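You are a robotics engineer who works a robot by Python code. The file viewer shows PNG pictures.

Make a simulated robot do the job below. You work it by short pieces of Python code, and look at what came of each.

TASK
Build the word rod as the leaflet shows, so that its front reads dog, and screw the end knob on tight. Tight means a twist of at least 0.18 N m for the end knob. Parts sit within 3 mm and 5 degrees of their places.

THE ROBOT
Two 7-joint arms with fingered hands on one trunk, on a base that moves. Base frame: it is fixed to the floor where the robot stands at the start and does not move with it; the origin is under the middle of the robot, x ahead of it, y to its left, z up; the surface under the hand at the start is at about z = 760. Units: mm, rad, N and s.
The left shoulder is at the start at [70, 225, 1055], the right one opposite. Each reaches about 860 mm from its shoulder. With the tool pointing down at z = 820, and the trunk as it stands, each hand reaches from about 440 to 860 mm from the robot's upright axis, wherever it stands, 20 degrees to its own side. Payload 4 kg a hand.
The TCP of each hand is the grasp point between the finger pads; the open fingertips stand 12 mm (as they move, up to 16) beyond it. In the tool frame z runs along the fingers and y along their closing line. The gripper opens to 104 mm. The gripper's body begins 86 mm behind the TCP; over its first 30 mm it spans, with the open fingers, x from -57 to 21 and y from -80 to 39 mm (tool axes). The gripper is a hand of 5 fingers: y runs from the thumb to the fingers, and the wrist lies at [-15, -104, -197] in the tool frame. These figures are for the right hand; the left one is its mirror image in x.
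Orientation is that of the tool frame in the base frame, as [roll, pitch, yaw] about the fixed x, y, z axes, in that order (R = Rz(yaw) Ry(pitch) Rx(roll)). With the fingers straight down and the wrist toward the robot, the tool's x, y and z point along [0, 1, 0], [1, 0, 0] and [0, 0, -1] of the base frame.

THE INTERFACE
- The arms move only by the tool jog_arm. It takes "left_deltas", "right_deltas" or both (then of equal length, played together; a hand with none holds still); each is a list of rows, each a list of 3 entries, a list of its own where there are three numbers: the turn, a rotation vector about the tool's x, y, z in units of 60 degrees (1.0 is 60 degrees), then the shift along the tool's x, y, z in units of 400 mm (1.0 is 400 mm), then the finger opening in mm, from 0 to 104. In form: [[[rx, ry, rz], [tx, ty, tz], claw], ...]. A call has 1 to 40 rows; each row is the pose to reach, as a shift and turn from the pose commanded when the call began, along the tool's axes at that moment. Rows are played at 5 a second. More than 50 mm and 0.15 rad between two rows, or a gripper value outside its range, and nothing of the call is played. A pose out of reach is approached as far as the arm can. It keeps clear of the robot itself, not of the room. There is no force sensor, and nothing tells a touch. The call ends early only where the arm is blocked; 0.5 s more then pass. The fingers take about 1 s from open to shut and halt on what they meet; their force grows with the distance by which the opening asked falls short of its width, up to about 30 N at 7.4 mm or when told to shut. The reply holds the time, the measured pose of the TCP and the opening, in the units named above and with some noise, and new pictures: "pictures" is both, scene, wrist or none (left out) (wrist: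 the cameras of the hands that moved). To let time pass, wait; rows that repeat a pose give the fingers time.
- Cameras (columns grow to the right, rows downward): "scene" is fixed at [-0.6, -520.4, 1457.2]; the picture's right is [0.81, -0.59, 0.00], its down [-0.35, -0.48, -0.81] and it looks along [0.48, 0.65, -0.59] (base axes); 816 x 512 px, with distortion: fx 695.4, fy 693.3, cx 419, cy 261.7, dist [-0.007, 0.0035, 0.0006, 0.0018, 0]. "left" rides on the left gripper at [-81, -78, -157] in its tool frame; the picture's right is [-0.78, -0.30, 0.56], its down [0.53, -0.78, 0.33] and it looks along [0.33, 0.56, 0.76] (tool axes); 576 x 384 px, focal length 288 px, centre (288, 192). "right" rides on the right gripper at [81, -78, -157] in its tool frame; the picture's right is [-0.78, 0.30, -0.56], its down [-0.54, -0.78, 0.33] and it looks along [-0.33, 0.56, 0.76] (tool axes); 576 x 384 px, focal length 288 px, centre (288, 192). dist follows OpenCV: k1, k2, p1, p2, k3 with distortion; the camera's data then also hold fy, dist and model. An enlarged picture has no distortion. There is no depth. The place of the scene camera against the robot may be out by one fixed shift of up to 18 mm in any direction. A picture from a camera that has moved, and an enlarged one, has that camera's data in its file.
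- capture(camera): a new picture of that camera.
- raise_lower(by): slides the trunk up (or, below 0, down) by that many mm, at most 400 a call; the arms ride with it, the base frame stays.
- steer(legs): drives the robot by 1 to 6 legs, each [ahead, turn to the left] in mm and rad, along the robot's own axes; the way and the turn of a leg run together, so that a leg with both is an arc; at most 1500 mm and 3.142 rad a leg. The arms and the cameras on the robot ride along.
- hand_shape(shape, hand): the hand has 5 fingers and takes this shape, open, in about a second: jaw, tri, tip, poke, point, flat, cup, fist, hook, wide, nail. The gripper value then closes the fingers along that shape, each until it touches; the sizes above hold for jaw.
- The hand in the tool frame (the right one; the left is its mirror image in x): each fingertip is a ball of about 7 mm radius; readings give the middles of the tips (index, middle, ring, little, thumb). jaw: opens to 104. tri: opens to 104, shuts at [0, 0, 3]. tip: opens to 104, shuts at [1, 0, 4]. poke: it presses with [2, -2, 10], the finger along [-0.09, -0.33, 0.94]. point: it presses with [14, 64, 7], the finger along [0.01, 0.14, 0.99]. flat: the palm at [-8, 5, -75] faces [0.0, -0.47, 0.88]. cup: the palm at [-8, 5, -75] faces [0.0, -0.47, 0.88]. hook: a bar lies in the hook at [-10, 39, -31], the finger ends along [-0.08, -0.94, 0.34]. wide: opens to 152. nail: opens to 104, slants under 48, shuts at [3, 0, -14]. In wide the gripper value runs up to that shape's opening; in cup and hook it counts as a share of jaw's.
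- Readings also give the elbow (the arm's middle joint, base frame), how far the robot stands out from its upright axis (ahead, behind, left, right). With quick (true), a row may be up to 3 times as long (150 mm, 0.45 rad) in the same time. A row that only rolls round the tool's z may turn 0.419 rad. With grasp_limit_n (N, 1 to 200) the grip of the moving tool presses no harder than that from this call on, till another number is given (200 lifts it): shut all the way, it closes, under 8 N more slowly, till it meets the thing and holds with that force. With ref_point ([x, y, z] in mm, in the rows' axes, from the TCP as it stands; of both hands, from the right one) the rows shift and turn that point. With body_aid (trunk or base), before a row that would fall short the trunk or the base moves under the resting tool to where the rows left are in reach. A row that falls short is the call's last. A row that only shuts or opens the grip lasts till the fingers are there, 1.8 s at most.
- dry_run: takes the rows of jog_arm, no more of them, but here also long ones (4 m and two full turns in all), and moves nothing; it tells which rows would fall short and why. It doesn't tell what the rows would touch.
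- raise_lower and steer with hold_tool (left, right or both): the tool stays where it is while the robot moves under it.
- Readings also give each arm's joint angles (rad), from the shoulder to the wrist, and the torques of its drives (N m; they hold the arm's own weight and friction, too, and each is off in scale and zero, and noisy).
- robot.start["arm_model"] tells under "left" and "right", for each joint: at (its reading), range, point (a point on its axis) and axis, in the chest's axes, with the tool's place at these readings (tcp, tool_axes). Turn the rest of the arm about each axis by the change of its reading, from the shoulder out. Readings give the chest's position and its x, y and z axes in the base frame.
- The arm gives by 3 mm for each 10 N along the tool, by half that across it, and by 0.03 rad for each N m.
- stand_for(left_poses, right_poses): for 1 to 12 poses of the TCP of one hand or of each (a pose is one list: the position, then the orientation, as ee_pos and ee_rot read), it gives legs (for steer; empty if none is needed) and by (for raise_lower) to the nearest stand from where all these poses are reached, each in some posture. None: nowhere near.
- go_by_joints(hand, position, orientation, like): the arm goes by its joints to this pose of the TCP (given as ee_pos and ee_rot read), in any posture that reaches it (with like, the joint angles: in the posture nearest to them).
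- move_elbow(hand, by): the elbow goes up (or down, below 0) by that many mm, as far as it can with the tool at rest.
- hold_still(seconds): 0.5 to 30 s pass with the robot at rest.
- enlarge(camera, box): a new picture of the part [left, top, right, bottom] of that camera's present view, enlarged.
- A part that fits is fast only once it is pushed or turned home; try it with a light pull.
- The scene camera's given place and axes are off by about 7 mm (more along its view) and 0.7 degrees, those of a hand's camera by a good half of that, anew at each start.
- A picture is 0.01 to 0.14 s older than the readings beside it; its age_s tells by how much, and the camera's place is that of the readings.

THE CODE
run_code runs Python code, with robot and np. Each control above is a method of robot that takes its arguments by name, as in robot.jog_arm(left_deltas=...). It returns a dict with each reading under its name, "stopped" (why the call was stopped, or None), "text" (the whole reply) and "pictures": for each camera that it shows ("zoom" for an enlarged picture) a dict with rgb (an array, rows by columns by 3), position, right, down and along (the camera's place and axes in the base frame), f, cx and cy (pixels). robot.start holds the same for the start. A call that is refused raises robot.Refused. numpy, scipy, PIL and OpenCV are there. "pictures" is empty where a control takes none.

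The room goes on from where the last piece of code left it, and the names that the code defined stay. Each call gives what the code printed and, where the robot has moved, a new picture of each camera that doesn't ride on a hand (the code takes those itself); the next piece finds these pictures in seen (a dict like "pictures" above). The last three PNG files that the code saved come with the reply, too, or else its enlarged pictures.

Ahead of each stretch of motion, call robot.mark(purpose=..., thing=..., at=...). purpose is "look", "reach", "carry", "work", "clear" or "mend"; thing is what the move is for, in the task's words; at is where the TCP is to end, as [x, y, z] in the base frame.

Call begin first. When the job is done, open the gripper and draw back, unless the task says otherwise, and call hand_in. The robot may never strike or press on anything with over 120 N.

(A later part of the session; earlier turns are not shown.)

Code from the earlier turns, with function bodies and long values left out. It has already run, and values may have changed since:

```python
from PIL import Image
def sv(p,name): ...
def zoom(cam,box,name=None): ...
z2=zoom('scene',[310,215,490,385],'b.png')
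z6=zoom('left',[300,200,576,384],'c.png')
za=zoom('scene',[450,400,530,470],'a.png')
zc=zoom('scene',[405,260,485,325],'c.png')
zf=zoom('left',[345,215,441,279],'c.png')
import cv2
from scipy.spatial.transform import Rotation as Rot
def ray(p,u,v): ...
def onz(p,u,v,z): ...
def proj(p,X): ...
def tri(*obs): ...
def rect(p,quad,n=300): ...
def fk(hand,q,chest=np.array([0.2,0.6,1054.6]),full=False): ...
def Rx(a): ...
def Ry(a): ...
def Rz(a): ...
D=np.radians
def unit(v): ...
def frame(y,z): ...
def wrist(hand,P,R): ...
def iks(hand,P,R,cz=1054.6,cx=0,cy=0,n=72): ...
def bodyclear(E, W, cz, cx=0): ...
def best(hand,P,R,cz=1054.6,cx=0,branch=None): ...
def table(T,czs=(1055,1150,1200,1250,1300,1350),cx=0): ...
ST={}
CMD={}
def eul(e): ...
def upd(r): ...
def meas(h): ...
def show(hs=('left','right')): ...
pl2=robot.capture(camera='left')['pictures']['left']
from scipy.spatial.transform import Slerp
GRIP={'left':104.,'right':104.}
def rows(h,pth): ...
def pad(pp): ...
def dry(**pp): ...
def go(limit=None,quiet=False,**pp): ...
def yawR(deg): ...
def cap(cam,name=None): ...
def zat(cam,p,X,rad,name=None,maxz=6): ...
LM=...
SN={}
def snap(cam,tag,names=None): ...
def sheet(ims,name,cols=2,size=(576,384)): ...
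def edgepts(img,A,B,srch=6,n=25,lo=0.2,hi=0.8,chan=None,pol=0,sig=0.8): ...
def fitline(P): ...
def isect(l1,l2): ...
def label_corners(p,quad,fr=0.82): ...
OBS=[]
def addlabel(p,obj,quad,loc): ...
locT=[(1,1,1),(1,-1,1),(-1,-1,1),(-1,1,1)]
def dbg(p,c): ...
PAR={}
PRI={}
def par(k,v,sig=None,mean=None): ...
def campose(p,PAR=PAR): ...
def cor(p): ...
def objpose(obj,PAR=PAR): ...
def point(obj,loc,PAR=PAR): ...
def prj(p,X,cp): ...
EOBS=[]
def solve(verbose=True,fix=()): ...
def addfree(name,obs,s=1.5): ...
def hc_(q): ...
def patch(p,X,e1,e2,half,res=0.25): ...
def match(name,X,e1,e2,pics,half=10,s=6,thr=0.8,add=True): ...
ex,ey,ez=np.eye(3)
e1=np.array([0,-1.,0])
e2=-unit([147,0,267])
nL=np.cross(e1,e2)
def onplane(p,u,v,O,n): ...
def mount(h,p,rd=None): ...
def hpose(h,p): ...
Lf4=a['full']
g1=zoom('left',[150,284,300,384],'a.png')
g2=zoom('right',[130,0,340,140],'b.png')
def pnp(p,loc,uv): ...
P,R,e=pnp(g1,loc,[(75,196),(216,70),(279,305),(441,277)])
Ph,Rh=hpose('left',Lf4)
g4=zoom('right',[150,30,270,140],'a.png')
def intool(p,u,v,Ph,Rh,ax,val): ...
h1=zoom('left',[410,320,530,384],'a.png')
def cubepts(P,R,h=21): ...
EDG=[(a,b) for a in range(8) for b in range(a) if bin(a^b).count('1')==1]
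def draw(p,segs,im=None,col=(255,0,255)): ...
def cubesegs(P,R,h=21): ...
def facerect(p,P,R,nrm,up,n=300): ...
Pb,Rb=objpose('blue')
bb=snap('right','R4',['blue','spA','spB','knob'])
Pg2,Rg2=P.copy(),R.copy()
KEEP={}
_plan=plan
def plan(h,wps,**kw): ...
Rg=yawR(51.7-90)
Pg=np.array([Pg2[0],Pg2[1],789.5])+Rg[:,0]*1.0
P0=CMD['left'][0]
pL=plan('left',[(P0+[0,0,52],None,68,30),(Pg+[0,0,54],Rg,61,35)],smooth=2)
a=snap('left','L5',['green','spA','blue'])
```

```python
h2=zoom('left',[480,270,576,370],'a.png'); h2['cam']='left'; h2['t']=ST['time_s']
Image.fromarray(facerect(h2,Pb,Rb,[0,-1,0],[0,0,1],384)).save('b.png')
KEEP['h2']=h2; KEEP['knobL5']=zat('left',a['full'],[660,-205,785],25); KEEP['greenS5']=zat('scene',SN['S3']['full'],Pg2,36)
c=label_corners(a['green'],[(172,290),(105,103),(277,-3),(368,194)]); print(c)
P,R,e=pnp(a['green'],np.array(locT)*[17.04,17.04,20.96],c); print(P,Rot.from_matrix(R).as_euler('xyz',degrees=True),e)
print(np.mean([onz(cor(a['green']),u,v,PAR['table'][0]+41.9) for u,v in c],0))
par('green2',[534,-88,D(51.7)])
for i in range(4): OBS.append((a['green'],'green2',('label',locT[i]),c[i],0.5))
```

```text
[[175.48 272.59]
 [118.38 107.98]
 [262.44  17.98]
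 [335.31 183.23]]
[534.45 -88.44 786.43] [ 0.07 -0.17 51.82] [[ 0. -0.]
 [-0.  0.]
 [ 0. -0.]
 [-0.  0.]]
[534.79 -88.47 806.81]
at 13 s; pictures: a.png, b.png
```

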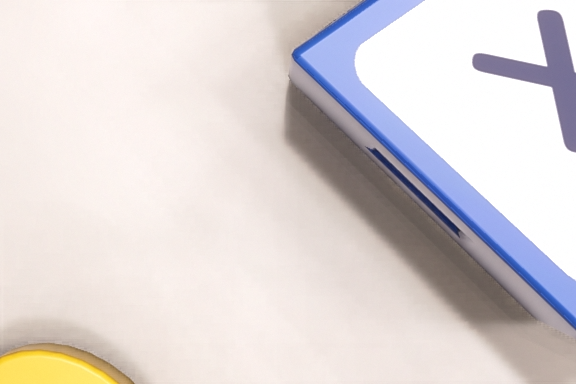

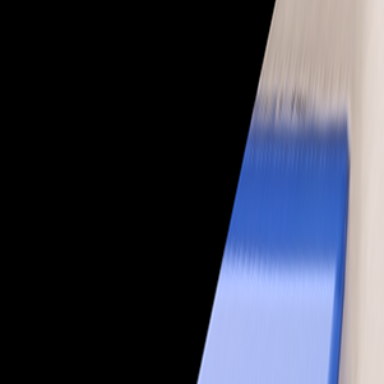

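```python
Pg=np.array([534.6,-88.4,788.5])+Rg[:,0]*1.0
robot.mark(purpose='reach',thing='green cube (d)',at=Pg.round().tolist())
pL=plan('left',[(Pg+[0.3,0.7,1.5],Rg,None,16)],smooth=2)
r=go(left=pL)
a=snap('left','L6',['green']); mount('left',a['full']); print(hpose('left',a['full'])[0],Pg)
sheet([draw(a['full'],cubesegs(P,R)),draw(a['green'],cubesegs(P,R))],'a.png')
```

```text
["left joints allow a turn about the tool's z of: [0.349, -1.047]"]
left [535.1 -88.2 788.3] w 59.9  err [-0.42 -1.28 -1.7 ] [ 0.01  0.11 -0.08] deg 
  q [ 0.84  0.13 -1.46  1.2   0.51 -0.77  0.64] elb [317.3, 250.6, 1073.6] 
  tq [17.81, -3.08, 7.93, 5.22, -0.12, 0.61, 0.17]
t 14.9 chest [1.1, -0.3, 1289.9]
[534.11 -88.63 787.01] [535.22 -87.62 788.5 ]
at 15 s; pictures: scene, a.png
```

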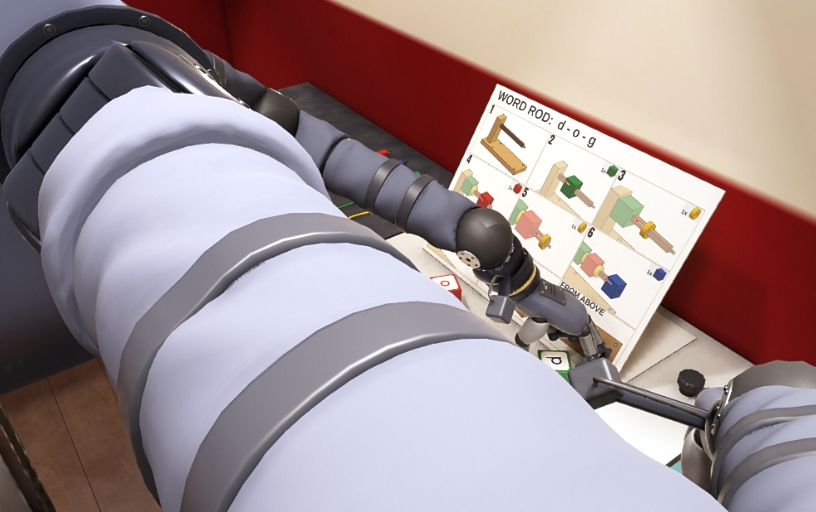

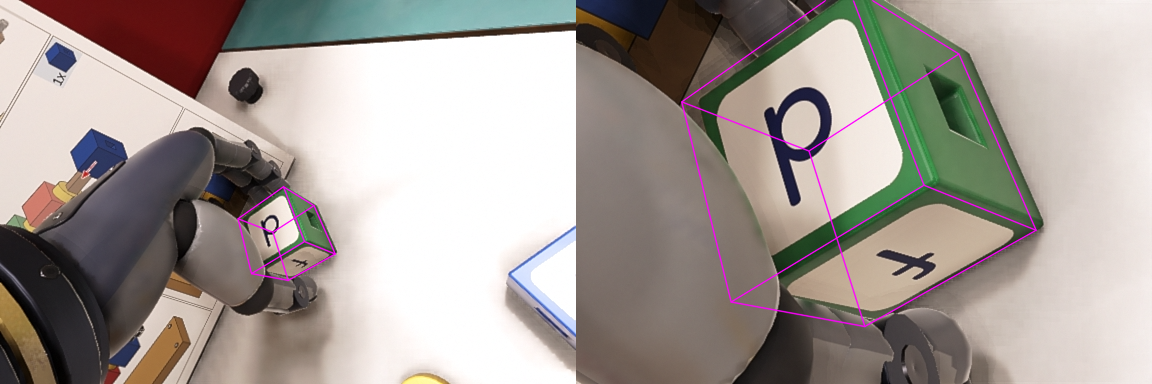

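```python
KEEP['knobL6']=zat('left',a['full'],[660,-205,785],25)
def grip(h,g,limit=None,quiet=False): return go(limit=limit,quiet=quiet,**{h:[(CMD[h][0],CMD[h][1],g)]})
r=grip('left',0,15); print(ST['left_fingertips'])
a=snap('left','L7',['green']); mount('left',a['full']); print(hpose('left',a['full'])[0])
sheet([draw(a['full'],cubesegs(P,R)),draw(a['green'],cubesegs(P,R))],'a.png')
print(SN['L6']['full']['position'],a['full']['position'])
```

```text
["left joints allow a turn about the tool's z of: [0.349, -1.047]"]
left [535.4 -88.  788.8] w 36.4  err [-0.12 -1.08 -1.2 ] [ 0.01  0.11 -0.08] deg 
  q [ 0.84  0.13 -1.46  1.2   0.51 -0.77  0.64] elb [317.3, 250.6, 1073.6] 
  tq [16.61, -3.59, 7.8, 4.98, -0.16, 0.74, 0.16]
t 16.6 chest [1.1, -0.3, 1289.9]
[[-9.0, 23.8, 3.9], [7.6, 24.8, 3.4], [24.6, -7.3, -60.3], [36.1, -7.6, -65.7], [0.5, -26.2, 3.2]]
[534.6  -88.42 787.64]
[ 421.5 -102.8  945.8] [ 421.8 -102.7  946.2]
at 17 s; pictures: scene, a.png
```

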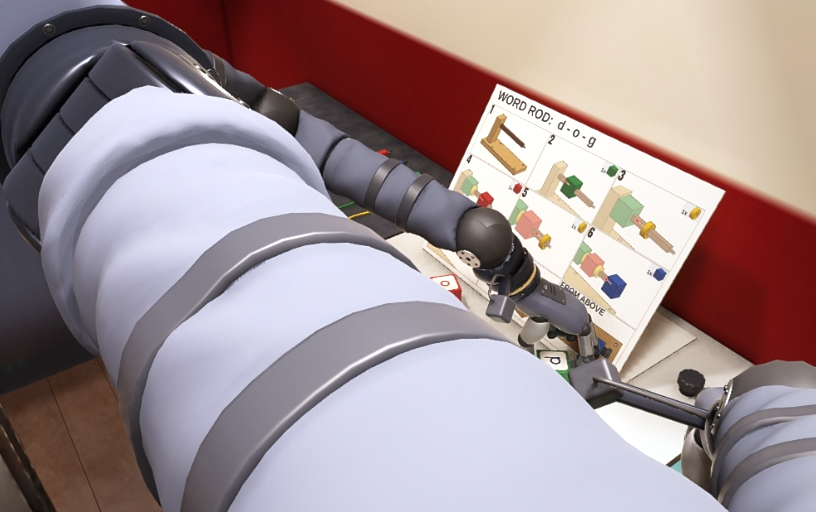

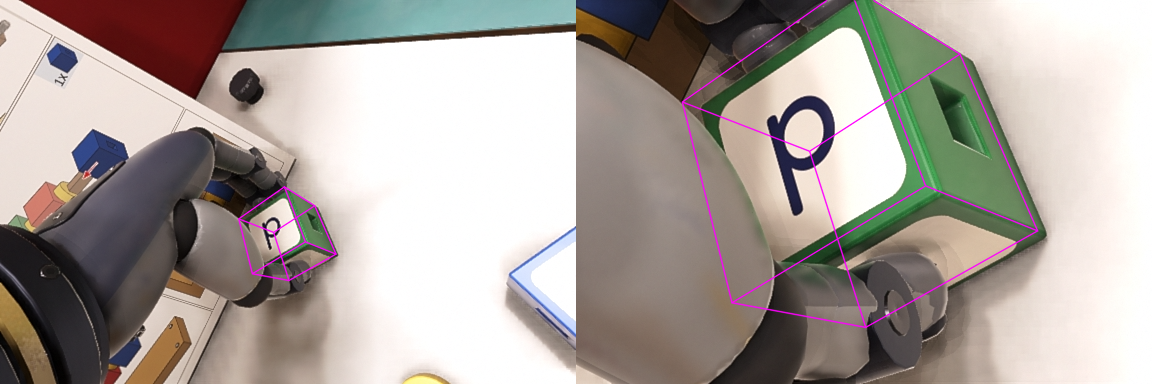

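```python
def labeledges(p,obj,srch_mm=1.6,faces=None,s=0.5,minang=12,add=True,col=None,span=0.68):
    P,R=objpose(obj); cp=campose(p); hl=PAR['hl'][0]; hc=PAR['hc'][0]; im=p['rgb'].copy(); H,W=im.shape[:2]; new=[]
    for ax,sg in ([(2,1),(2,-1),(1,1),(1,-1)] if faces is None else faces):
        n=np.eye(3)[ax]*sg; C=P+R@n*hc; v=unit(cp[0]-C)
        if v@(R@n)<np.sin(D(minang)): continue
        o=[i for i in range(3) if i!=ax]
        for a_,b_ in(o,o[::-1]):
            for sg2 in(1,-1):
                def fn(Q,n=n,a_=a_,b_=b_,sg2=sg2,k=1.0):
                    P,R=objpose(obj,Q); c=n*Q['hc'][0]+np.eye(3)[a_]*sg2*Q['hl'][0]*k; e=np.eye(3)[b_]*Q['hl'][0]*span
                    return P+R@(c-e),P+R@(c+e)
                A,B=prj(p,np.array(fn(PAR)),cp); A2,B2=prj(p,np.array(fn(PAR,k=1-1/hl)),cp)
                d=unit(B-A); nn=np.array([-d[1],d[0]]); pm=((A2+B2-A-B)/2)@nn
                pts=edgepts(p['rgb'],A,B,srch=max(2.5,abs(pm)*srch_mm),n=21,lo=0,hi=1,chan=[1,1,1],pol=np.sign(pm))
                if len(pts)==0: continue
                pts=pts[(pts[:,0]>3)&(pts[:,1]>3)&(pts[:,0]<W-3)&(pts[:,1]<H-3)]
                good=[]
                off=max(2.0,abs(pm)*0.9)*np.sign(pm)
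                for q in pts:
                    ci=p['rgb'][int(np.clip(q[1]+nn[1]*off,0,H-1)),int(np.clip(q[0]+nn[0]*off,0,W-1))].astype(float)
                    co=p['rgb'][int(np.clip(q[1]-nn[1]*off,0,H-1)),int(np.clip(q[0]-nn[0]*off,0,W-1))].astype(float)
                    k={'g':1,'r':0,'b':2}[col or obj[0]]; ex_=lambda c:(c[k]-np.delete(c,k).max())/(c.max()+20)
                    if ex_(co)-ex_(ci)>0.06 and ex_(co)>0.03 and ci.sum()>co.sum()+40: good.append(q)
                if len(good)<7: continue
                l,pts=fitline(np.array(good))
                if len(pts)<6: continue
                dd=np.array([-l[1],l[0]]); tt=pts@dd; c0=pts.mean(0); ends=np.array([c0+dd*(tt.min()-tt.mean()),c0+dd*(tt.max()-tt.mean())])
                if abs(dd@d)<np.cos(D(6)): continue
                new.append((p,fn,ends,s,obj))
                for q in pts: cv2.circle(im,tuple(np.int32(np.round((q-.5)*8))),8,(255,0,255),-1,cv2.LINE_AA,3)
    if add: EOBS.extend(new)
    return im,new
vis=[]
for p,o in[(g1,'green2'),(SN['L6']['green'],'green2'),(KEEP['greenS5'],'green2'),(h1,'blue'),(h2,'blue'),(SN['L3']['green'],'green'),(za,'blue'),(zc,'red'),(zf,'red')]:
    im,new=labeledges(p,o,srch_mm=2.2,faces=None if p in [] or o=='green2' or p is h1 or p is h2 else [(1,1),(1,-1)]); vis.append(im)
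im,new=labeledges(SN['L5']['green'],'green2',faces=[(1,1)])
sheet(vis,'a.png',3,(480,320))
OBS.append((SN['L4']['spA'],'spA',('free',),np.zeros(2),1.)); OBS.pop()
sv(SN['L4']['spA'],'b.png')
for nm in('pa','pp'):
    ref=[o for o in OBS if o[1]==nm][0]; X=onz(cor(ref[0]),*ref[3],PAR[nm][2])
    obs,ims=match(nm,X,ex,ey,[ref[0],KEEP[nm+'L4']],half=7,s=4,add=False); print(obs[-1][2])
    OBS.append((obs[1][0],nm,('free',),obs[1][1],0.6))
```

```text
0.99664164
0.9929513
at 17 s; pictures: a.png, b.png
```

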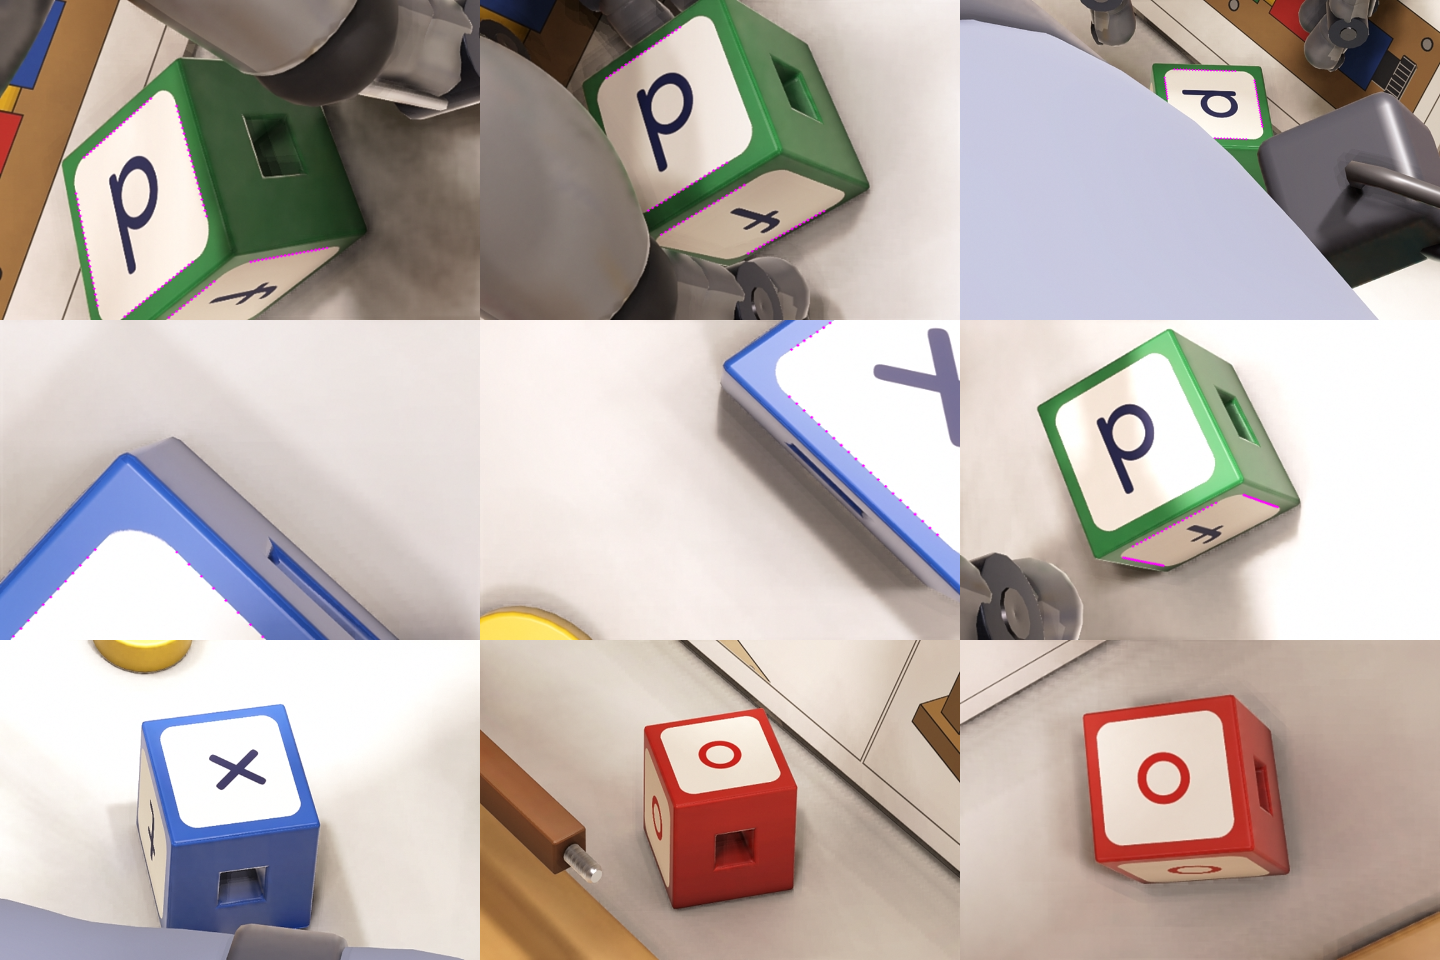

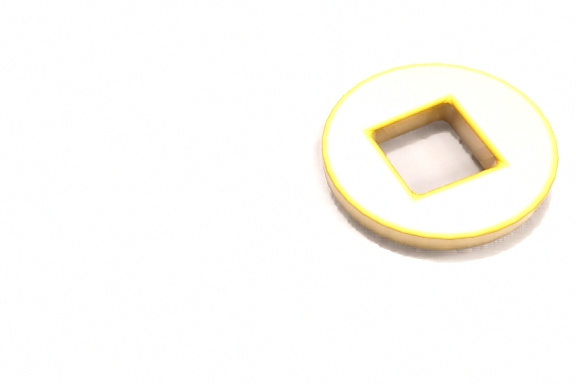

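```python
OBS.append((SN['L4']['spA'],'spA',('free',),hc_([(363,131),(454,95),(510,164),(414,200)]),1.))
import io,contextlib
def solve2(showk=None,**kw):
    buf=io.StringIO()
    with contextlib.redirect_stdout(buf): SD=solve(**kw)
    for l in buf.getvalue().split('\n'):
        k=l.split(' ')[0]
        if l and (k in('cost','') or (showk is None and not k.startswith(('l','p'))) or (showk is not None and k in showk)): print(l)
    return SD
NS=np.array([.4,.4,.4,.001,.001,.001])
def setnoise():
    for o in OBS+EOBS:
        p=o[0]
        if p['cam']!='scene':
            k='n_%s_%s'%(p['cam'],p['t'])
            if k not in PAR: par(k,np.zeros(6),NS)
            PRI[k]=(np.zeros(6),NS.copy())
setnoise(); SD=solve2()
for k in PAR:
    if k.startswith('n_'): print(k,PAR[k][:3],PAR[k][3:]*1000)
```

```text
cost 31.5 n 341
c_scene [ 3.91  0.8  -3.23 -0.18 -0.31  0.02] +- [1.46 2.56 2.1  0.05 0.1  0.08]
c_left [ 1.96  4.19 -8.94  0.16  0.16 -0.03] +- [1.73 1.26 2.46 0.09 0.08 0.09]
c_right [ 1.29 -1.95  3.49  0.37  0.1   0.07] +- [1.76 1.29 2.45 0.09 0.08 0.1 ]
table [764.02] +- [3.11]
hl [17.04] +- [0.03]
hc [21.17] +- [0.05]
green [ 499.34 -176.74    0.73] +- [0.85 0.86 0.  ]
blue [ 388.05 -124.5     1.09] +- [0.78 0.77 0.  ]
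red [519.16 129.32   1.18] +- [1.05 1.   0.  ]
s0 [386.55 197.87 781.29] +- [1.16 1.21 3.26]
s1 [452.91 198.24 780.45] +- [1.24 1.32 3.31]
s2 [453.37  48.25 780.72] +- [1.03 1.   3.21]
s3 [387.26  48.06 780.74] +- [0.96 0.94 3.19]
spA [ 375.19 -218.62  776.16] +- [0.79 0.78 3.11]
spB [424.1  -43.6  776.24] +- [1.15 1.47 3.47]
green2 [535.01 -88.71   0.9 ] +- [0.9 0.9 0. ]
n_right_0 [ 0.29 -0.1  -0.29] [ 0.3  -0.06  0.12]
n_left_0 [0.09 0.05 0.1 ] [-0.19  0.09  0.  ]
n_left_9.3 [ 0.04  0.37 -1.47] [0.13 0.4  0.36]
n_right_9.3 [-0.27  0.06  0.31] [-0.14  0.11 -0.08]
n_left_13.1 [0.61 0.04 0.11] [0.77 0.93 0.27]
n_left_11.3 [-0.55 -0.22  0.68] [-0.92 -1.17 -0.54]
n_left_14.9 [-0.13 -0.15 -0.06] [ 0.26 -0.24 -0.13]
at 17 s; pictures: none, as the robot has not moved
```

```python
print(tri((cor(z2),456,251),(cor(z6),349,186)),tri((cor(z2),436,261),(cor(z6),363,210)))
print(tri((cor(z2),283,100),(cor(z6),84,301)),tri((cor(z2),265,108),(cor(z6),92,323)))
print('stud',tri((cor(z2),461,278),(cor(z6),385,187)),tri((cor(zc),197,375),(cor(z6),385,187)))
print('post top',[onz(cor(z2),u,v,890) for u,v in[(204,58),(288,29),(311,49),(222,82)]])
print('post bottom',[onz(cor(z2),u,v,780) for u,v in[(218,213),(240,238),(319,203)]])
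a1=cv2.resize(z6['rgb'][150:340,60:400],None,fx=3,fy=3,interpolation=cv2.INTER_CUBIC); Image.fromarray(a1).save('a.png')
```

```text
(array([425.68,  74.12, 857.42]), [0.1, 0.1]) (array([414.81,  74.8 , 856.34]), [0.2, 0.2])
(array([424.94, 221.77, 857.94]), [0.3, 0.3]) (array([414.16, 221.91, 857.5 ]), [0.0, 0.0])
stud (array([419.74,  61.54, 852.88]), [0.2, 0.2]) (array([419.94,  61.42, 852.72]), [0.0, 0.0])
post top [array([389.75, 235.36, 890.  ]), array([436.71, 233.16, 890.  ]), array([436.34, 211.18, 890.  ]), array([386.35, 212.26, 890.  ])]
post bottom [array([397.39, 250.89, 780.  ]), array([395.99, 225.98, 780.  ]), array([445.1 , 226.74, 780.  ])]
at 17 s; pictures: a.png
```

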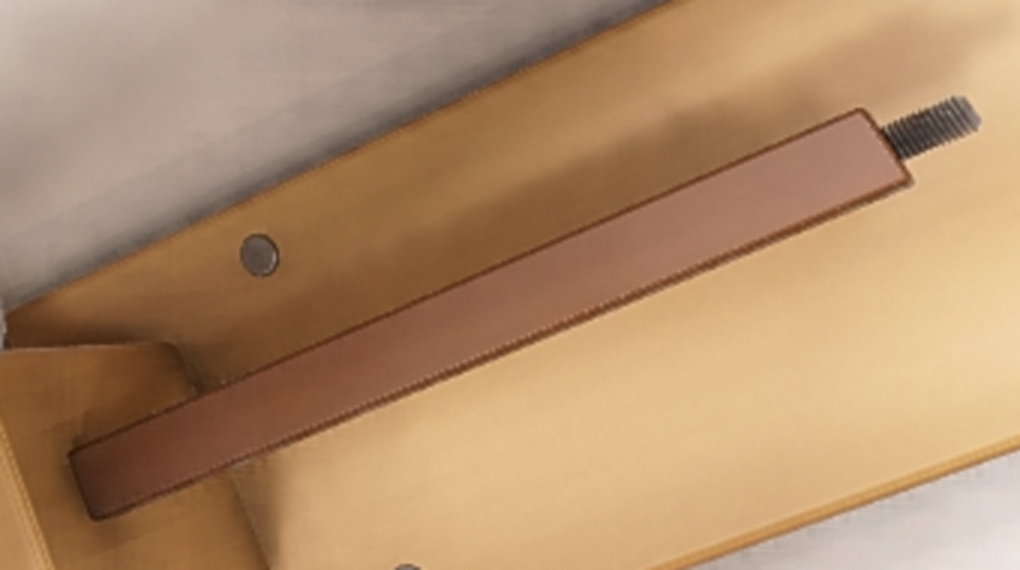

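```python
TZ=764.
def spheres(h,P,R,w):
    s=-1 if h=='left' else 1; a=w/2
    L={'wrist':(-15,-104,-197,55),'flange':(-15,-62,-142,46),'palm':(-17,-20,-105,42),'palmL':(-38,15,-80,24),'palmI':(3,15,-80,22),'thenar':(0,-40,-65,23),
       'thIP':(0,-a-13,-24,11),'thT':(0,-a-7,3,8),'iPIP':(8,a*.6+30,-42,11),'mPIP':(-9,a*.6+38,-45,11),'iDIP':(8,a+16,-18,9),'mDIP':(-9,a+18,-18,9),'iT':(8,a+7,3,8),'mT':(-9,a+7,3,8),
       'ring':(-27,12,-44,14),'little':(-43,12,-52,14),'cam':(85,-85,-167,32),'cambar':(40,-90,-165,15)}
    return {k:(P+R@np.array([s*v[0],v[1],v[2]]),v[3]) for k,v in L.items()}
def dbox(X,c,hs,yaw=0): q=np.abs(Rz(-yaw)@(X-np.array(c)))-np.array(hs); return np.linalg.norm(np.maximum(q,0))+min(q.max(),0)
def dleaf(X):
    n=np.array([-.866,0,.5]); d=(X-np.array([573,0,765.]))@n; dy=max(-152-X[1],X[1]-278,0); du=max((X-np.array([573,0,765.]))@np.array([.5,0,.866])-310,0)
    return np.linalg.norm([max(d,0),dy,du]) if (dy>0 or du>0) else d
OBST={'table':lambda X:dbox(X,[560,0,TZ-20],[290,900,20]),'leaf':dleaf,'base':lambda X:dbox(X,[420,147,TZ+7],[45,114,9]),'post':lambda X:dbox(X,[420,234,830],[25,12,55]),
      'rod':lambda X:dbox(X,[420,142,852],[6,81,6]),'blue':lambda X:dbox(X,[388,-124.5,TZ+21],[21]*3,1.09),'red':lambda X:dbox(X,[519,129,TZ+21],[21]*3,1.18),
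      'spA':lambda X:dbox(X,[375,-218.6,TZ+6],[14,14,6]),'spB':lambda X:dbox(X,[424,-43.6,TZ+6],[14,14,6]),'knob':lambda X:dbox(X,[660,-205,TZ+14],[16,16,14])}
def clear(h,pth,w=None,held=None,skip=(),top=5):
    res={}
    for i,(P,R,g) in enumerate(pth):
        sp=spheres(h,P,R,g if w is None else w)
        if held: sp['held']=(P+R@np.array([0,0,3.]),held)
        for k,(X,rad) in sp.items():
            for o,f in OBST.items():
                if o in skip: continue
                d=f(X)-rad
                if (k,o) not in res or d<res[k,o][0]: res[k,o]=(d,i)
    print(h,[(k,o,round(float(d),1),i) for (k,o),(d,i) in sorted(res.items(),key=lambda x:x[1][0])[:top]])
def clear2(pL,pR,wl=45,wr=45):
    pp=pad({'l':pL,'r':pR}); b=(1e9,)
    for i,(a,c) in enumerate(zip(pp['l'],pp['r'])):
        sa=spheres('left',a[0],a[1],wl); sc=spheres('right',c[0],c[1],wr)
        for k,(X,r1) in sa.items():
            for k2,(Y,r2) in sc.items():
                d=np.linalg.norm(X-Y)-r1-r2
                if d<b[0]: b=(round(float(d),1),k,k2,i)
    print('hands',b)
Rgp=frame([0,0,-1],[1,0,0])
P0,R0c=CMD['left']; print(np.degrees(Rot.from_matrix(Rgp@R0c.T).as_rotvec()))
sl=Slerp([0,1],Rot.from_matrix([R0c,Rgp]))
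pL=plan('left',[(P0+[-3,0,40],None,None,25),([470,-45,890],sl(0.4).as_matrix(),None),([420,0,872],sl(0.92).as_matrix(),None),([418,24,853],Rgp,None,15)])
RsA=yawR(34.5)
pR=plan('right',[([375,-260,890],RsA,56),([375,-218.6,835],RsA,50,25)],delay=10)
clear('left',pL[3:],w=42,held=32); clear('right',pR); clear2(pL,pR)
dry(left=pL,right=pR);
```

```text
[ 105.19  -36.53 -105.19]
left [('held', 'rod', 5.0, 23), ('mPIP', 'base', 17.8, 23), ('iPIP', 'base', 19.4, 23), ('iDIP', 'base', 27.0, 23), ('mPIP', 'table', 27.4, 23)]
right [('iT', 'blue', 40.6, 19), ('thT', 'spA', 49.5, 19), ('iT', 'spA', 49.6, 19), ('iDIP', 'blue', 50.6, 19), ('mT', 'spA', 50.7, 19)]
hands (57.8, 'wrist', 'cam', 19)
27 rows: every row is in reach
left fingertips at the last pose, as now bent (base frame): [[422.0, 33.0, 828.0], [422.0, 15.0, 827.0], [358.0, -1.0, 859.0], [352.0, -12.0, 860.0], [421.0, 24.0, 879.0]]
right fingertips at the last pose, as now bent (base frame): [[405.0, -188.0, 832.0], [414.0, -201.0, 833.0], [383.0, -243.0, 891.0], [388.0, -252.0, 898.0], [339.0, -242.0, 833.0]]
at 17 s; pictures: scene
```

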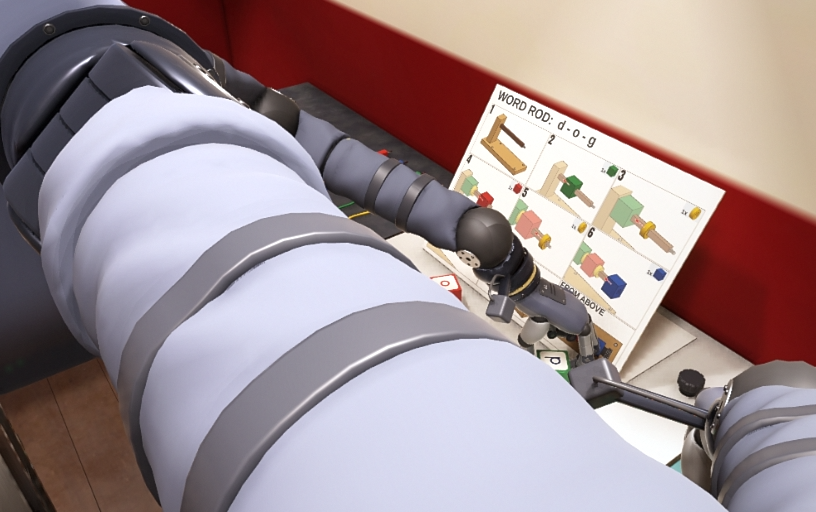

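```python
robot.mark(purpose='carry',thing='green cube (d)',at=[418,24,853])
r=go(left=pL,right=pR)
LM['green']=([421,24,852],36); LM['tip']=([420,72,852],20); LM['root']=([420,215,852],25)
for i in range(4): LM['s%d'%i]=(PAR['s%d'%i],10)
LM['spA']=(PAR['spA'],22); LM['spB']=(PAR['spB'],22); LM['blue']=(Pb,36); LM['red']=(objpose('red')[0],36)
a=snap('left','L8'); b=snap('right','R8'); mount('left',a['full']); mount('right',b['full'])
print(a.keys(),b.keys())
sheet([a['full'],a['green'],a['tip'],b['full']],'a.png')
```

```text
["left joints allow a turn about the tool's z of: [1.047, -3.84]", "right joints allow a turn about the tool's z of: [1.745, -0.349]"]
left [416.9  23.2 851.1] w 35.3  err [-1.1 -0.8 -1.9] [0.11 0.01 0.27] deg 
  q [ 0.94  0.18 -2.15  1.82 -0.09 -1.66 -1.  ] elb [328.5, 270.0, 1087.2] 
  tq [12.1, -3.01, 6.71, 4.54, -0.54, -0.53, 0.17]
right [ 375.6 -217.1  835.2] w 48.4  err [0.6 1.5 0.2] [-0.02  0.03 -0.05] deg 
  q [ 0.53  1.19 -1.35  2.11  0.36 -0.61  0.76] elb [147.9, -524.7, 1167.6] 
  tq [9.54, 10.51, 4.65, 6.1, -0.29, 0.57, 0.06]
t 22.5 chest [1.0, -0.3, 1289.9]
dict_keys(['full', 'green', 'blue', 'red', 'spA', 'spB', 'knob', 'tip', 's1', 's2', 's3']) dict_keys(['full', 'blue', 'spA', 'spB', 'knob'])
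at 23 s; pictures: scene, a.png
```

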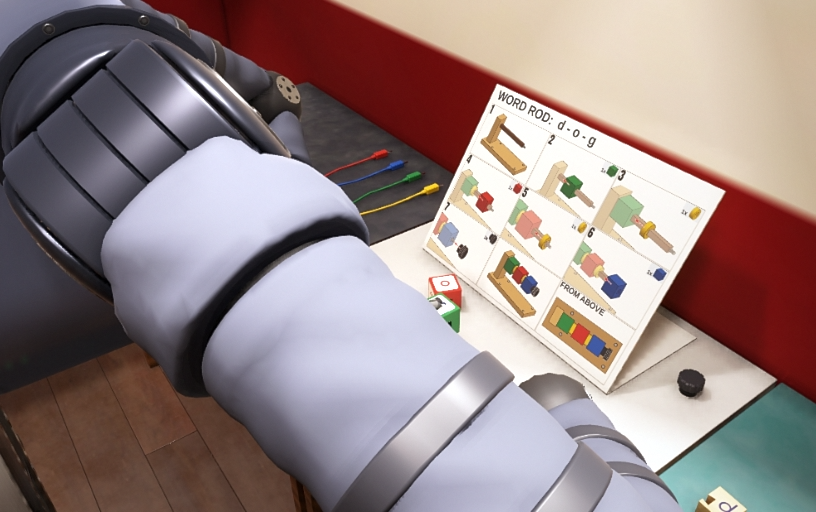

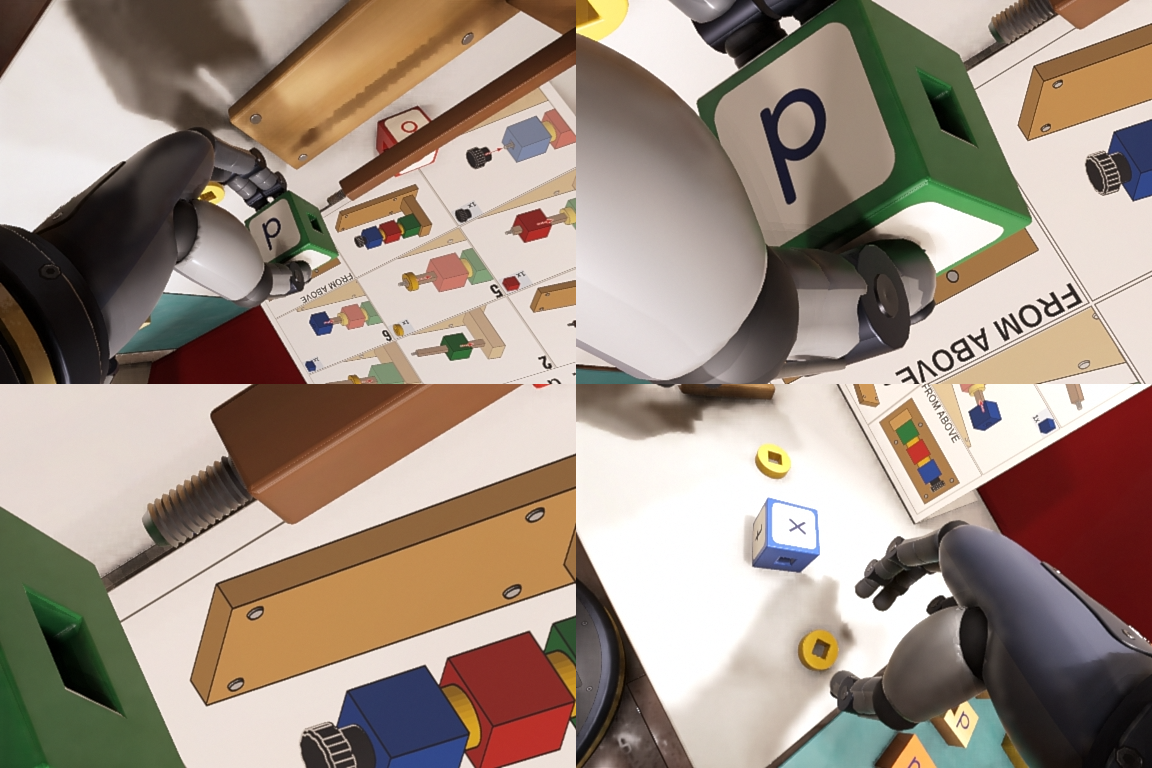

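```python
Lf8=a['full']; Rf8=b['full']
par('rod',[419.9,74.5,852,0,0,0],[20,20,20,.03,.01,.01]); par('hw',5.75,1.); 
RR_=0.6
def rodedges(p,y0,y1,srch_mm=1.5,s=0.6,add=True,im=None,sides=(1,-1),n=25):
    cp=campose(p); im=p['rgb'].copy() if im is None else im; H,W=im.shape[:2]
    P,R=objpose('rod'); hw=PAR['hw'][0]; v=R.T@(cp[0]-P); v[1]=0; v=unit(v); nrm=np.array([v[2],0,-v[0]])
    for sd in sides:
        sgn=np.sign(nrm*sd)
        def fn(Q,sgn=sgn,sd=sd,k=0.):
            P,R=objpose('rod',Q); c=sgn*(Q['hw'][0]-RR_); w=R.T@(cp[0]-P)-c; w[1]=0; w=unit(w); c=c+np.array([w[2],0,-w[0]])*sd*(RR_+k)
            return P+R@(c+[0,y0,0]),P+R@(c+[0,y1,0])
        A,B=prj(p,np.array(fn(PAR)),cp); A2,B2=prj(p,np.array(fn(PAR,k=1.)),cp); d=unit(B-A); nn=np.array([-d[1],d[0]]); pm=((A2+B2-A-B)/2)@nn
        pts=edgepts(p['rgb'],A,B,srch=max(3,abs(pm)*srch_mm),n=n,lo=0,hi=1,chan=[1,1,1],pol=np.sign(pm))
        if len(pts)==0: continue
        pts=pts[(pts[:,0]>3)&(pts[:,1]>3)&(pts[:,0]<W-3)&(pts[:,1]<H-3)]
        if len(pts)<7: continue
        l,pts=fitline(pts); dd=np.array([-l[1],l[0]]); tt=pts@dd; c0=pts.mean(0); ends=np.array([c0+dd*(tt.min()-tt.mean()),c0+dd*(tt.max()-tt.mean())])
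        if add: EOBS.append((p,fn,ends,s,'rod'))
        for q in pts: cv2.circle(im,tuple(np.int32(np.round((q-.5)*8))),8,(255,0,255),-1,cv2.LINE_AA,3)
    return im
# leaflet and screw matches first
nadd=0
for nm in [k for k in PAR if k.startswith('l')]:
    ref=max([o for o in OBS if o[1]==nm],key=lambda o:o[0]['f']/((PAR[nm]-o[0]['position'])@o[0]['along']))
    X=onplane(ref[0],*ref[3],PAR[nm],nL)
    for cam,F in(('left',Lf8),('right',Rf8)):
        z=zat(cam,F,X,22)
        if z is None: continue
        obs,ims=match(nm,X,e1,e2,[ref[0],z],half=10,s=6,thr=.93,add=False)
        if len(obs)==2 and obs[0][0] is ref[0]: OBS.append((z,nm,('free',),obs[1][1],0.8)); print(nm,cam,round(float(obs[1][2]),3),obs[1][1]-prj(z,PAR[nm],campose(z)))
sheet([a['s1'],a['s2'],a['s3'],a['red'],b['spA'],b['spB']],'a.png')
im,new=labeledges(b['blue'],'blue',srch_mm=2.); sv({'rgb':im},'b.png')
```

```text
l6 left 0.994 [ -5.28 -28.86]
labove right 0.99 [ 5.61 -2.68]
lknob right 0.979 [ 6.28 -2.78]
lsp left 0.988 [ -5.12 -28.84]
lblue right 0.998 [ 5.83 -3.73]
lred left 0.994 [  1.14 -35.25]
at 23 s; pictures: a.png, b.png
```

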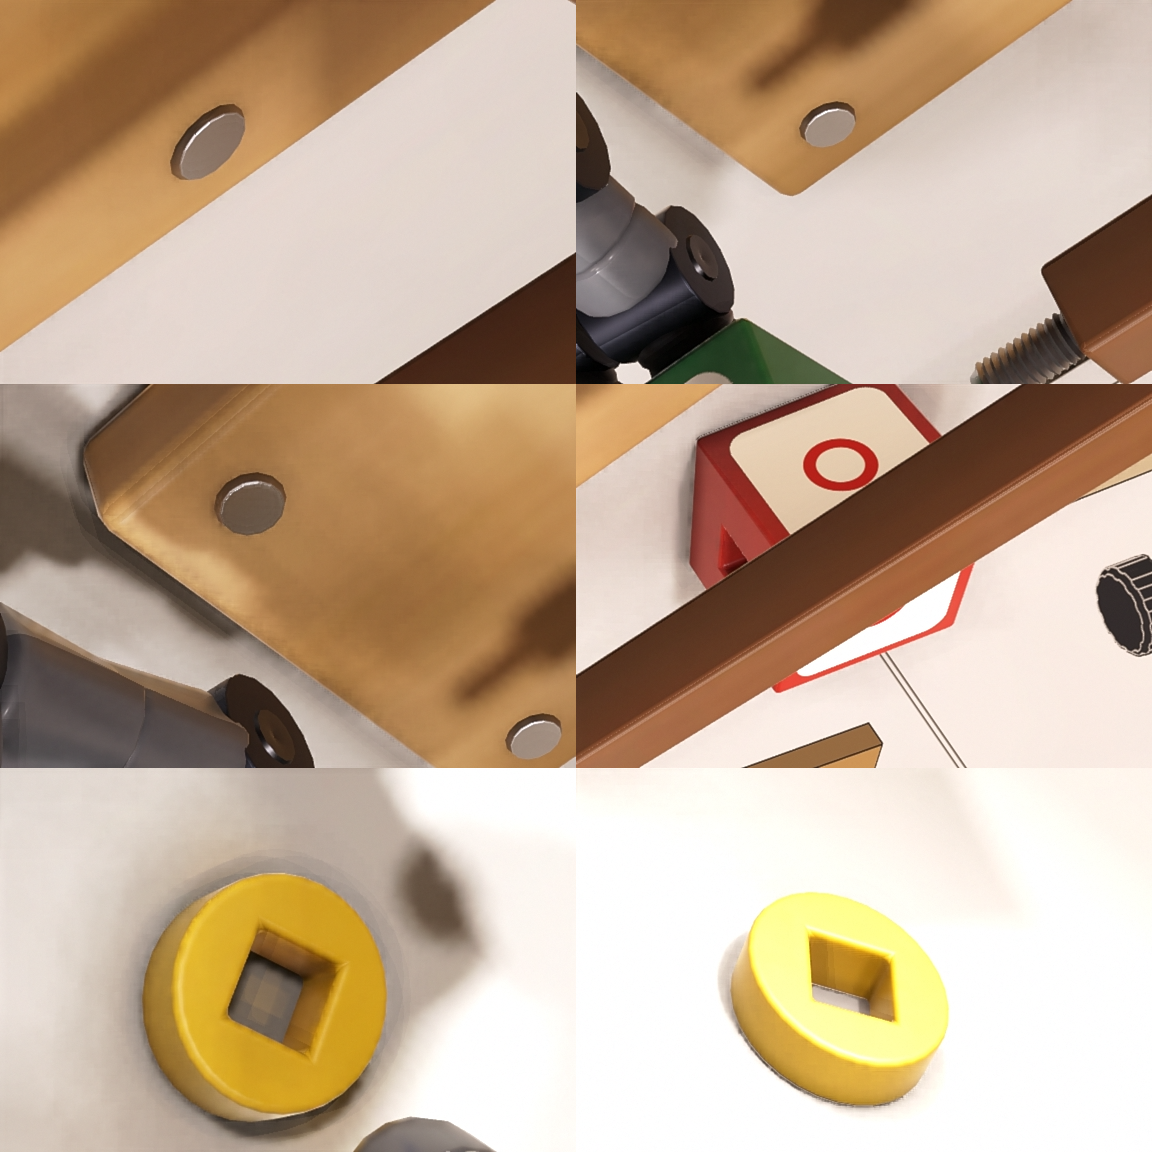

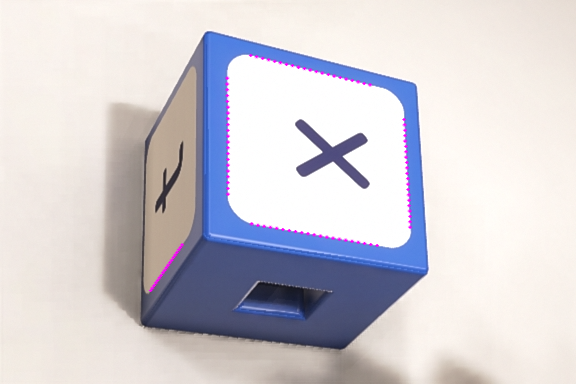

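```python
for k,uv in(('s1',(212,145)),('s2',(254,128)),('s3',(251,124))): OBS.append((a[k],k,('free',),np.array(uv,float),1.5))
OBS.append((b['spA'],'spA',('free',),hc_([(260,151),(350,193),(312,294),(224,251)]),1.5))
OBS.append((b['spB'],'spB',('free',),hc_([(232,161),(317,187),(321,254),(236,232)]),1.5))
setnoise(); SD=solve2()
for k in PAR:
    if k.startswith('n_'): print(k,PAR[k][:3],PAR[k][3:]*1000)
print(tri((cor(z2),456,251),(cor(z6),349,186)),tri((cor(z2),436,261),(cor(z6),363,210)))
print(tri((cor(z2),283,100),(cor(z6),84,301)),tri((cor(z2),265,108),(cor(z6),92,323)))
```

```text
cost 38.8 n 392
c_scene [ 4.88  3.79  0.09 -0.17 -0.43 -0.07] +- [1.13 1.   1.18 0.04 0.06 0.06]
c_left [ 3.8   6.37 -5.96  0.06  0.09 -0.13] +- [0.39 0.42 1.05 0.06 0.06 0.06]
c_right [-1.82 -1.07  6.6   0.48  0.07 -0.01] +- [0.54 0.58 1.06 0.07 0.06 0.07]
table [760.22] +- [0.93]
hl [17.03] +- [0.03]
hc [21.16] +- [0.04]
green [ 499.44 -175.42    0.73] +- [0.72 0.46 0.  ]
blue [ 388.1  -123.53    1.1 ] +- [0.69 0.41 0.  ]
red [518.45 130.49   1.18] +- [0.88 0.38 0.  ]
s0 [385.72 198.61 777.52] +- [0.97 0.85 1.37]
s1 [452.02 199.12 776.89] +- [1.04 0.54 1.03]
s2 [452.89  49.24 776.99] +- [0.88 0.38 0.97]
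s3 [386.78  48.81 776.94] +- [0.81 0.37 0.96]
spA [ 375.51 -217.59  772.36] +- [0.68 0.48 0.97]
spB [423.89 -42.69 772.52] +- [0.89 0.77 1.27]
green2 [534.87 -87.36   0.9 ] +- [0.77 0.42 0.  ]
rod [419.9  74.5 852.   -0.   -0.    0. ] +- [20.   20.   20.    1.72  0.57  0.57]
hw [5.75] +- [1.]
n_right_0 [ 0.3  -0.07 -0.58] [ 0.34 -0.34 -0.2 ]
n_left_0 [ 0.08 -0.01  0.18] [-0.1   0.14 -0.22]
n_left_9.3 [ 0.1   0.35 -1.47] [0.26 0.52 0.48]
n_right_9.3 [ 0.2  -0.23  0.71] [ 0.03  0.68 -0.22]
n_left_13.1 [0.63 0.05 0.03] [0.79 0.99 0.26]
n_left_11.3 [-0.56 -0.22  0.62] [-0.86 -1.06 -0.51]
n_left_14.9 [-0.15 -0.13 -0.13] [ 0.21 -0.27 -0.14]
n_left_22.5 [-0.01  0.06  0.11] [-0.28 -0.3   0.06]
n_right_22.5 [-0.65  0.29 -0.03] [-0.17 -0.27  0.42]
(array([425.16,  75.05, 853.59]), [0.1, 0.1]) (array([414.3 ,  75.69, 852.5 ]), [0.2, 0.2])
(array([424.02, 222.61, 854.11]), [0.2, 0.2]) (array([413.24, 222.71, 853.67]), [0.0, 0.0])
at 23 s; pictures: none, as the robot has not moved
```

```python
TZ=760.2
PAR['rod'][:]=[419.7,75.3,847.6,0,0,0.004]
def rodzoom(cam,F,y,rad=30):
    P,R=objpose('rod'); return zat(cam,cor(F)|{'position':F['position']},P+R@np.array([0,y,0]),rad)
zr=[rodzoom('left',Lf8,y) for y in(30,90,135)]
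vis=[rodedges(a['tip'],2,22),rodedges(zr[0],15,50,sides=(1,-1)),rodedges(zr[1],75,115),rodedges(z2,5,140,srch_mm=1.5),rodedges(zc,2,30),rodedges(z6,5,120,add=False)]
sheet(vis,'a.png',2)
Ph,Rh=hpose('left',Lf8)
Rcube_tool=np.array([[1,0,0],[0,-1,0],[0,0,-1.]])
P,R,e=pnp(a['green'],np.array([(1,-1,1),(-1,1,1),(-1,1,-1),(-1,-1,1)])*20.65,[(121,103),(351,179),(457,222),(285,-8)]); print(P,e)
par('gh',np.r_[P,Rot.from_matrix(Rh@Rcube_tool).as_rotvec()])
gz=zat('left',Lf8,P+[-5,5,5],42); gs=zat('scene',SN['S3']['full'],P,36)
Image.fromarray(draw(gz,cubesegs(*objpose('gh')))).save('b.png'); Image.fromarray(draw(gs,cubesegs(*objpose('gh')))).save('c.png')
```

```text
[427.83  24.16 852.02] [[ 2.39 -1.84]
 [ 2.18  0.01]
 [-0.27  1.8 ]
 [-4.45 -0.03]]
at 23 s; pictures: a.png, b.png, c.png
```

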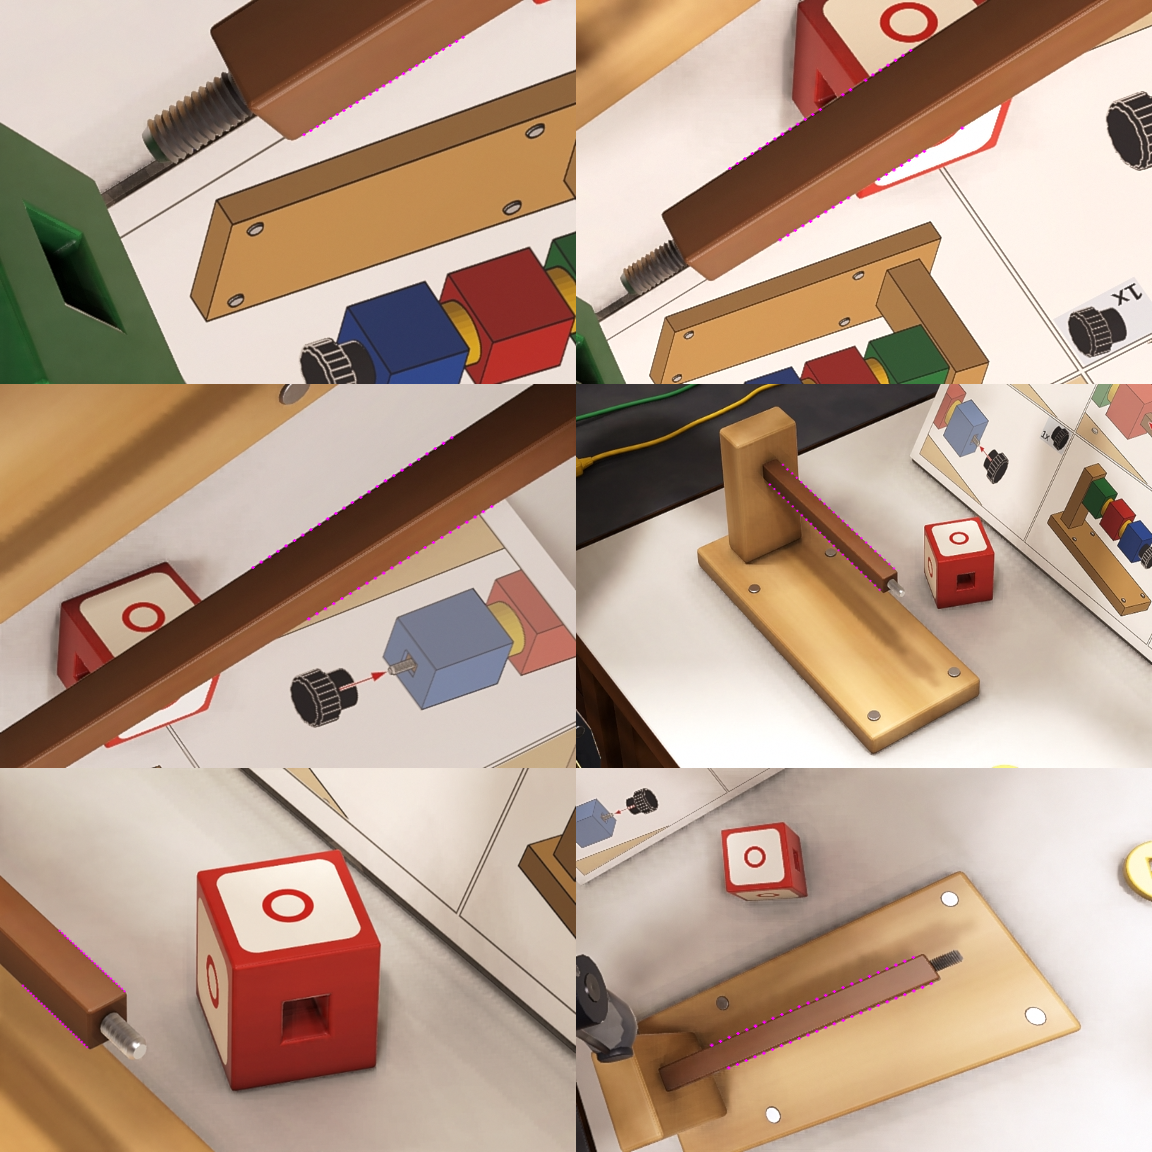

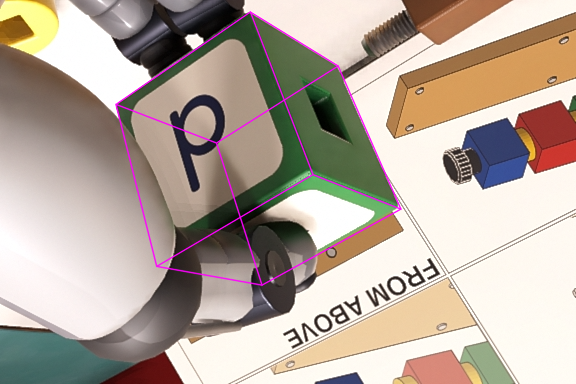

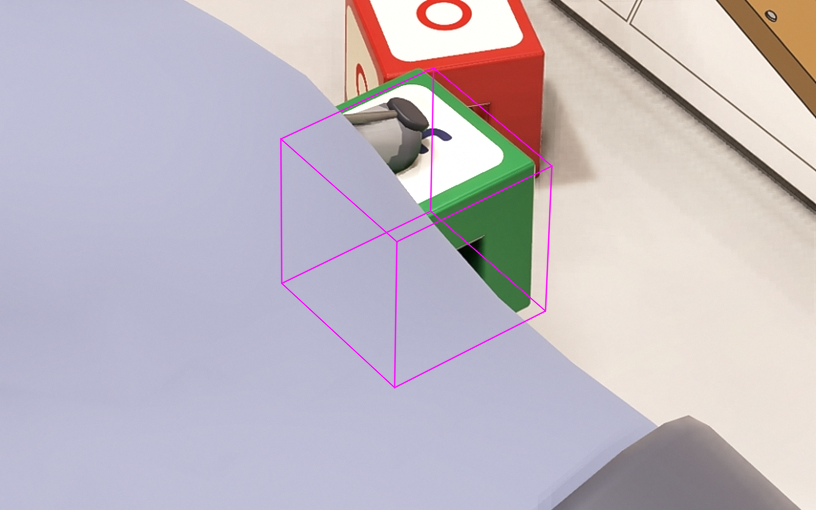

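```python
rodedges(z6,5,120,s=1.0)
for p,l,uv in[(gz,(1,-1,1),(116,104)),(gz,(-1,-1,1),(251,12)),(gz,(-1,1,1),(312,173)),(gz,(-1,1,-1),(400,207)),(gz,(-1,-1,-1),(339,68)),(gs,(1,1,-1),(533,163)),(gs,(1,-1,-1),(530,305)),(gs,(-1,1,-1),(418,68))]:
    OBS.append((p,'gh',('corner',l),np.array(uv,float),3.))
def rodpt(l): return ('fn',lambda Q:objpose('rod',Q)[0]+objpose('rod',Q)[1]@(np.array(l)*[Q['hw'][0]-.2,1,Q['hw'][0]-.2]))
for p,l,uv in[(a['tip'],(-1,.2,-1),(210,29)),(a['tip'],(1,.2,1),(290,141)),(zc,(1,.2,1),(179,299)),(zc,(-1,.2,-1),(127,373)),(z6,(1,.2,1),(349,186))]:
    OBS.append((p,'rod',rodpt(l),np.array(uv,float),2.))
SD=solve2(['gh','rod','hw'])
im1,_=labeledges(gz,'gh',srch_mm=1.5); im2,_=labeledges(gs,'gh',srch_mm=1.5); im3,_=labeledges(a['green'],'gh',srch_mm=1.5)
SD=solve2(['gh','rod','hw','c_left','table'])
def rodsegs():
    P,R=objpose('rod'); h=PAR['hw'][0]; c=np.array([P+R@np.array([i*h,j,k*h]) for i in(-1,1) for j in(0,147.3) for k in(-1,1)]); return [(c[a],c[b]) for a,b in EDG]
sheet([draw(gz,cubesegs(*objpose('gh'))+rodsegs(),im1,(0,255,255)),draw(gs,cubesegs(*objpose('gh')),im2,(0,255,255)),im3,draw(a['tip'],rodsegs())],'a.png')
def rel(obj):
    P,R=objpose(obj); Pr,Rr_=objpose('rod'); return Rr_.T@(P-Pr),Rr_.T@R
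Rgoal=np.array([[0,0,-1],[-1,0,0],[0,1,0.]])
p_,r_=rel('gh'); print(p_,np.degrees(Rot.from_matrix(r_@Rgoal.T).as_rotvec()))
```

```text
cost 43.7 n 440
rod [419.8   75.54 847.9    0.02   0.14   0.3 ] +- [0.79 0.36 0.84 0.13 0.49 0.15]
hw [5.84] +- [0.02]
gh [424.7   25.56 853.51  69.52 -69.94 -68.97] +- [0.88 0.44 0.93 0.8  0.97 0.59]
cost 45.9 n 470
c_left [ 4.09  6.58 -5.7   0.09  0.06 -0.13] +- [0.33 0.4  1.03 0.06 0.05 0.06]
table [759.82] +- [0.88]
rod [419.75  75.52 847.92   0.01   0.16   0.29] +- [0.77 0.36 0.83 0.12 0.49 0.15]
hw [5.83] +- [0.02]
gh [425.1   25.45 853.17  69.29 -69.41 -68.58] +- [0.76 0.33 0.84 0.19 0.2  0.14]
[  5.09 -50.1    5.27] [-0.46 -0.4   0.06]
at 23 s; pictures: a.png
```

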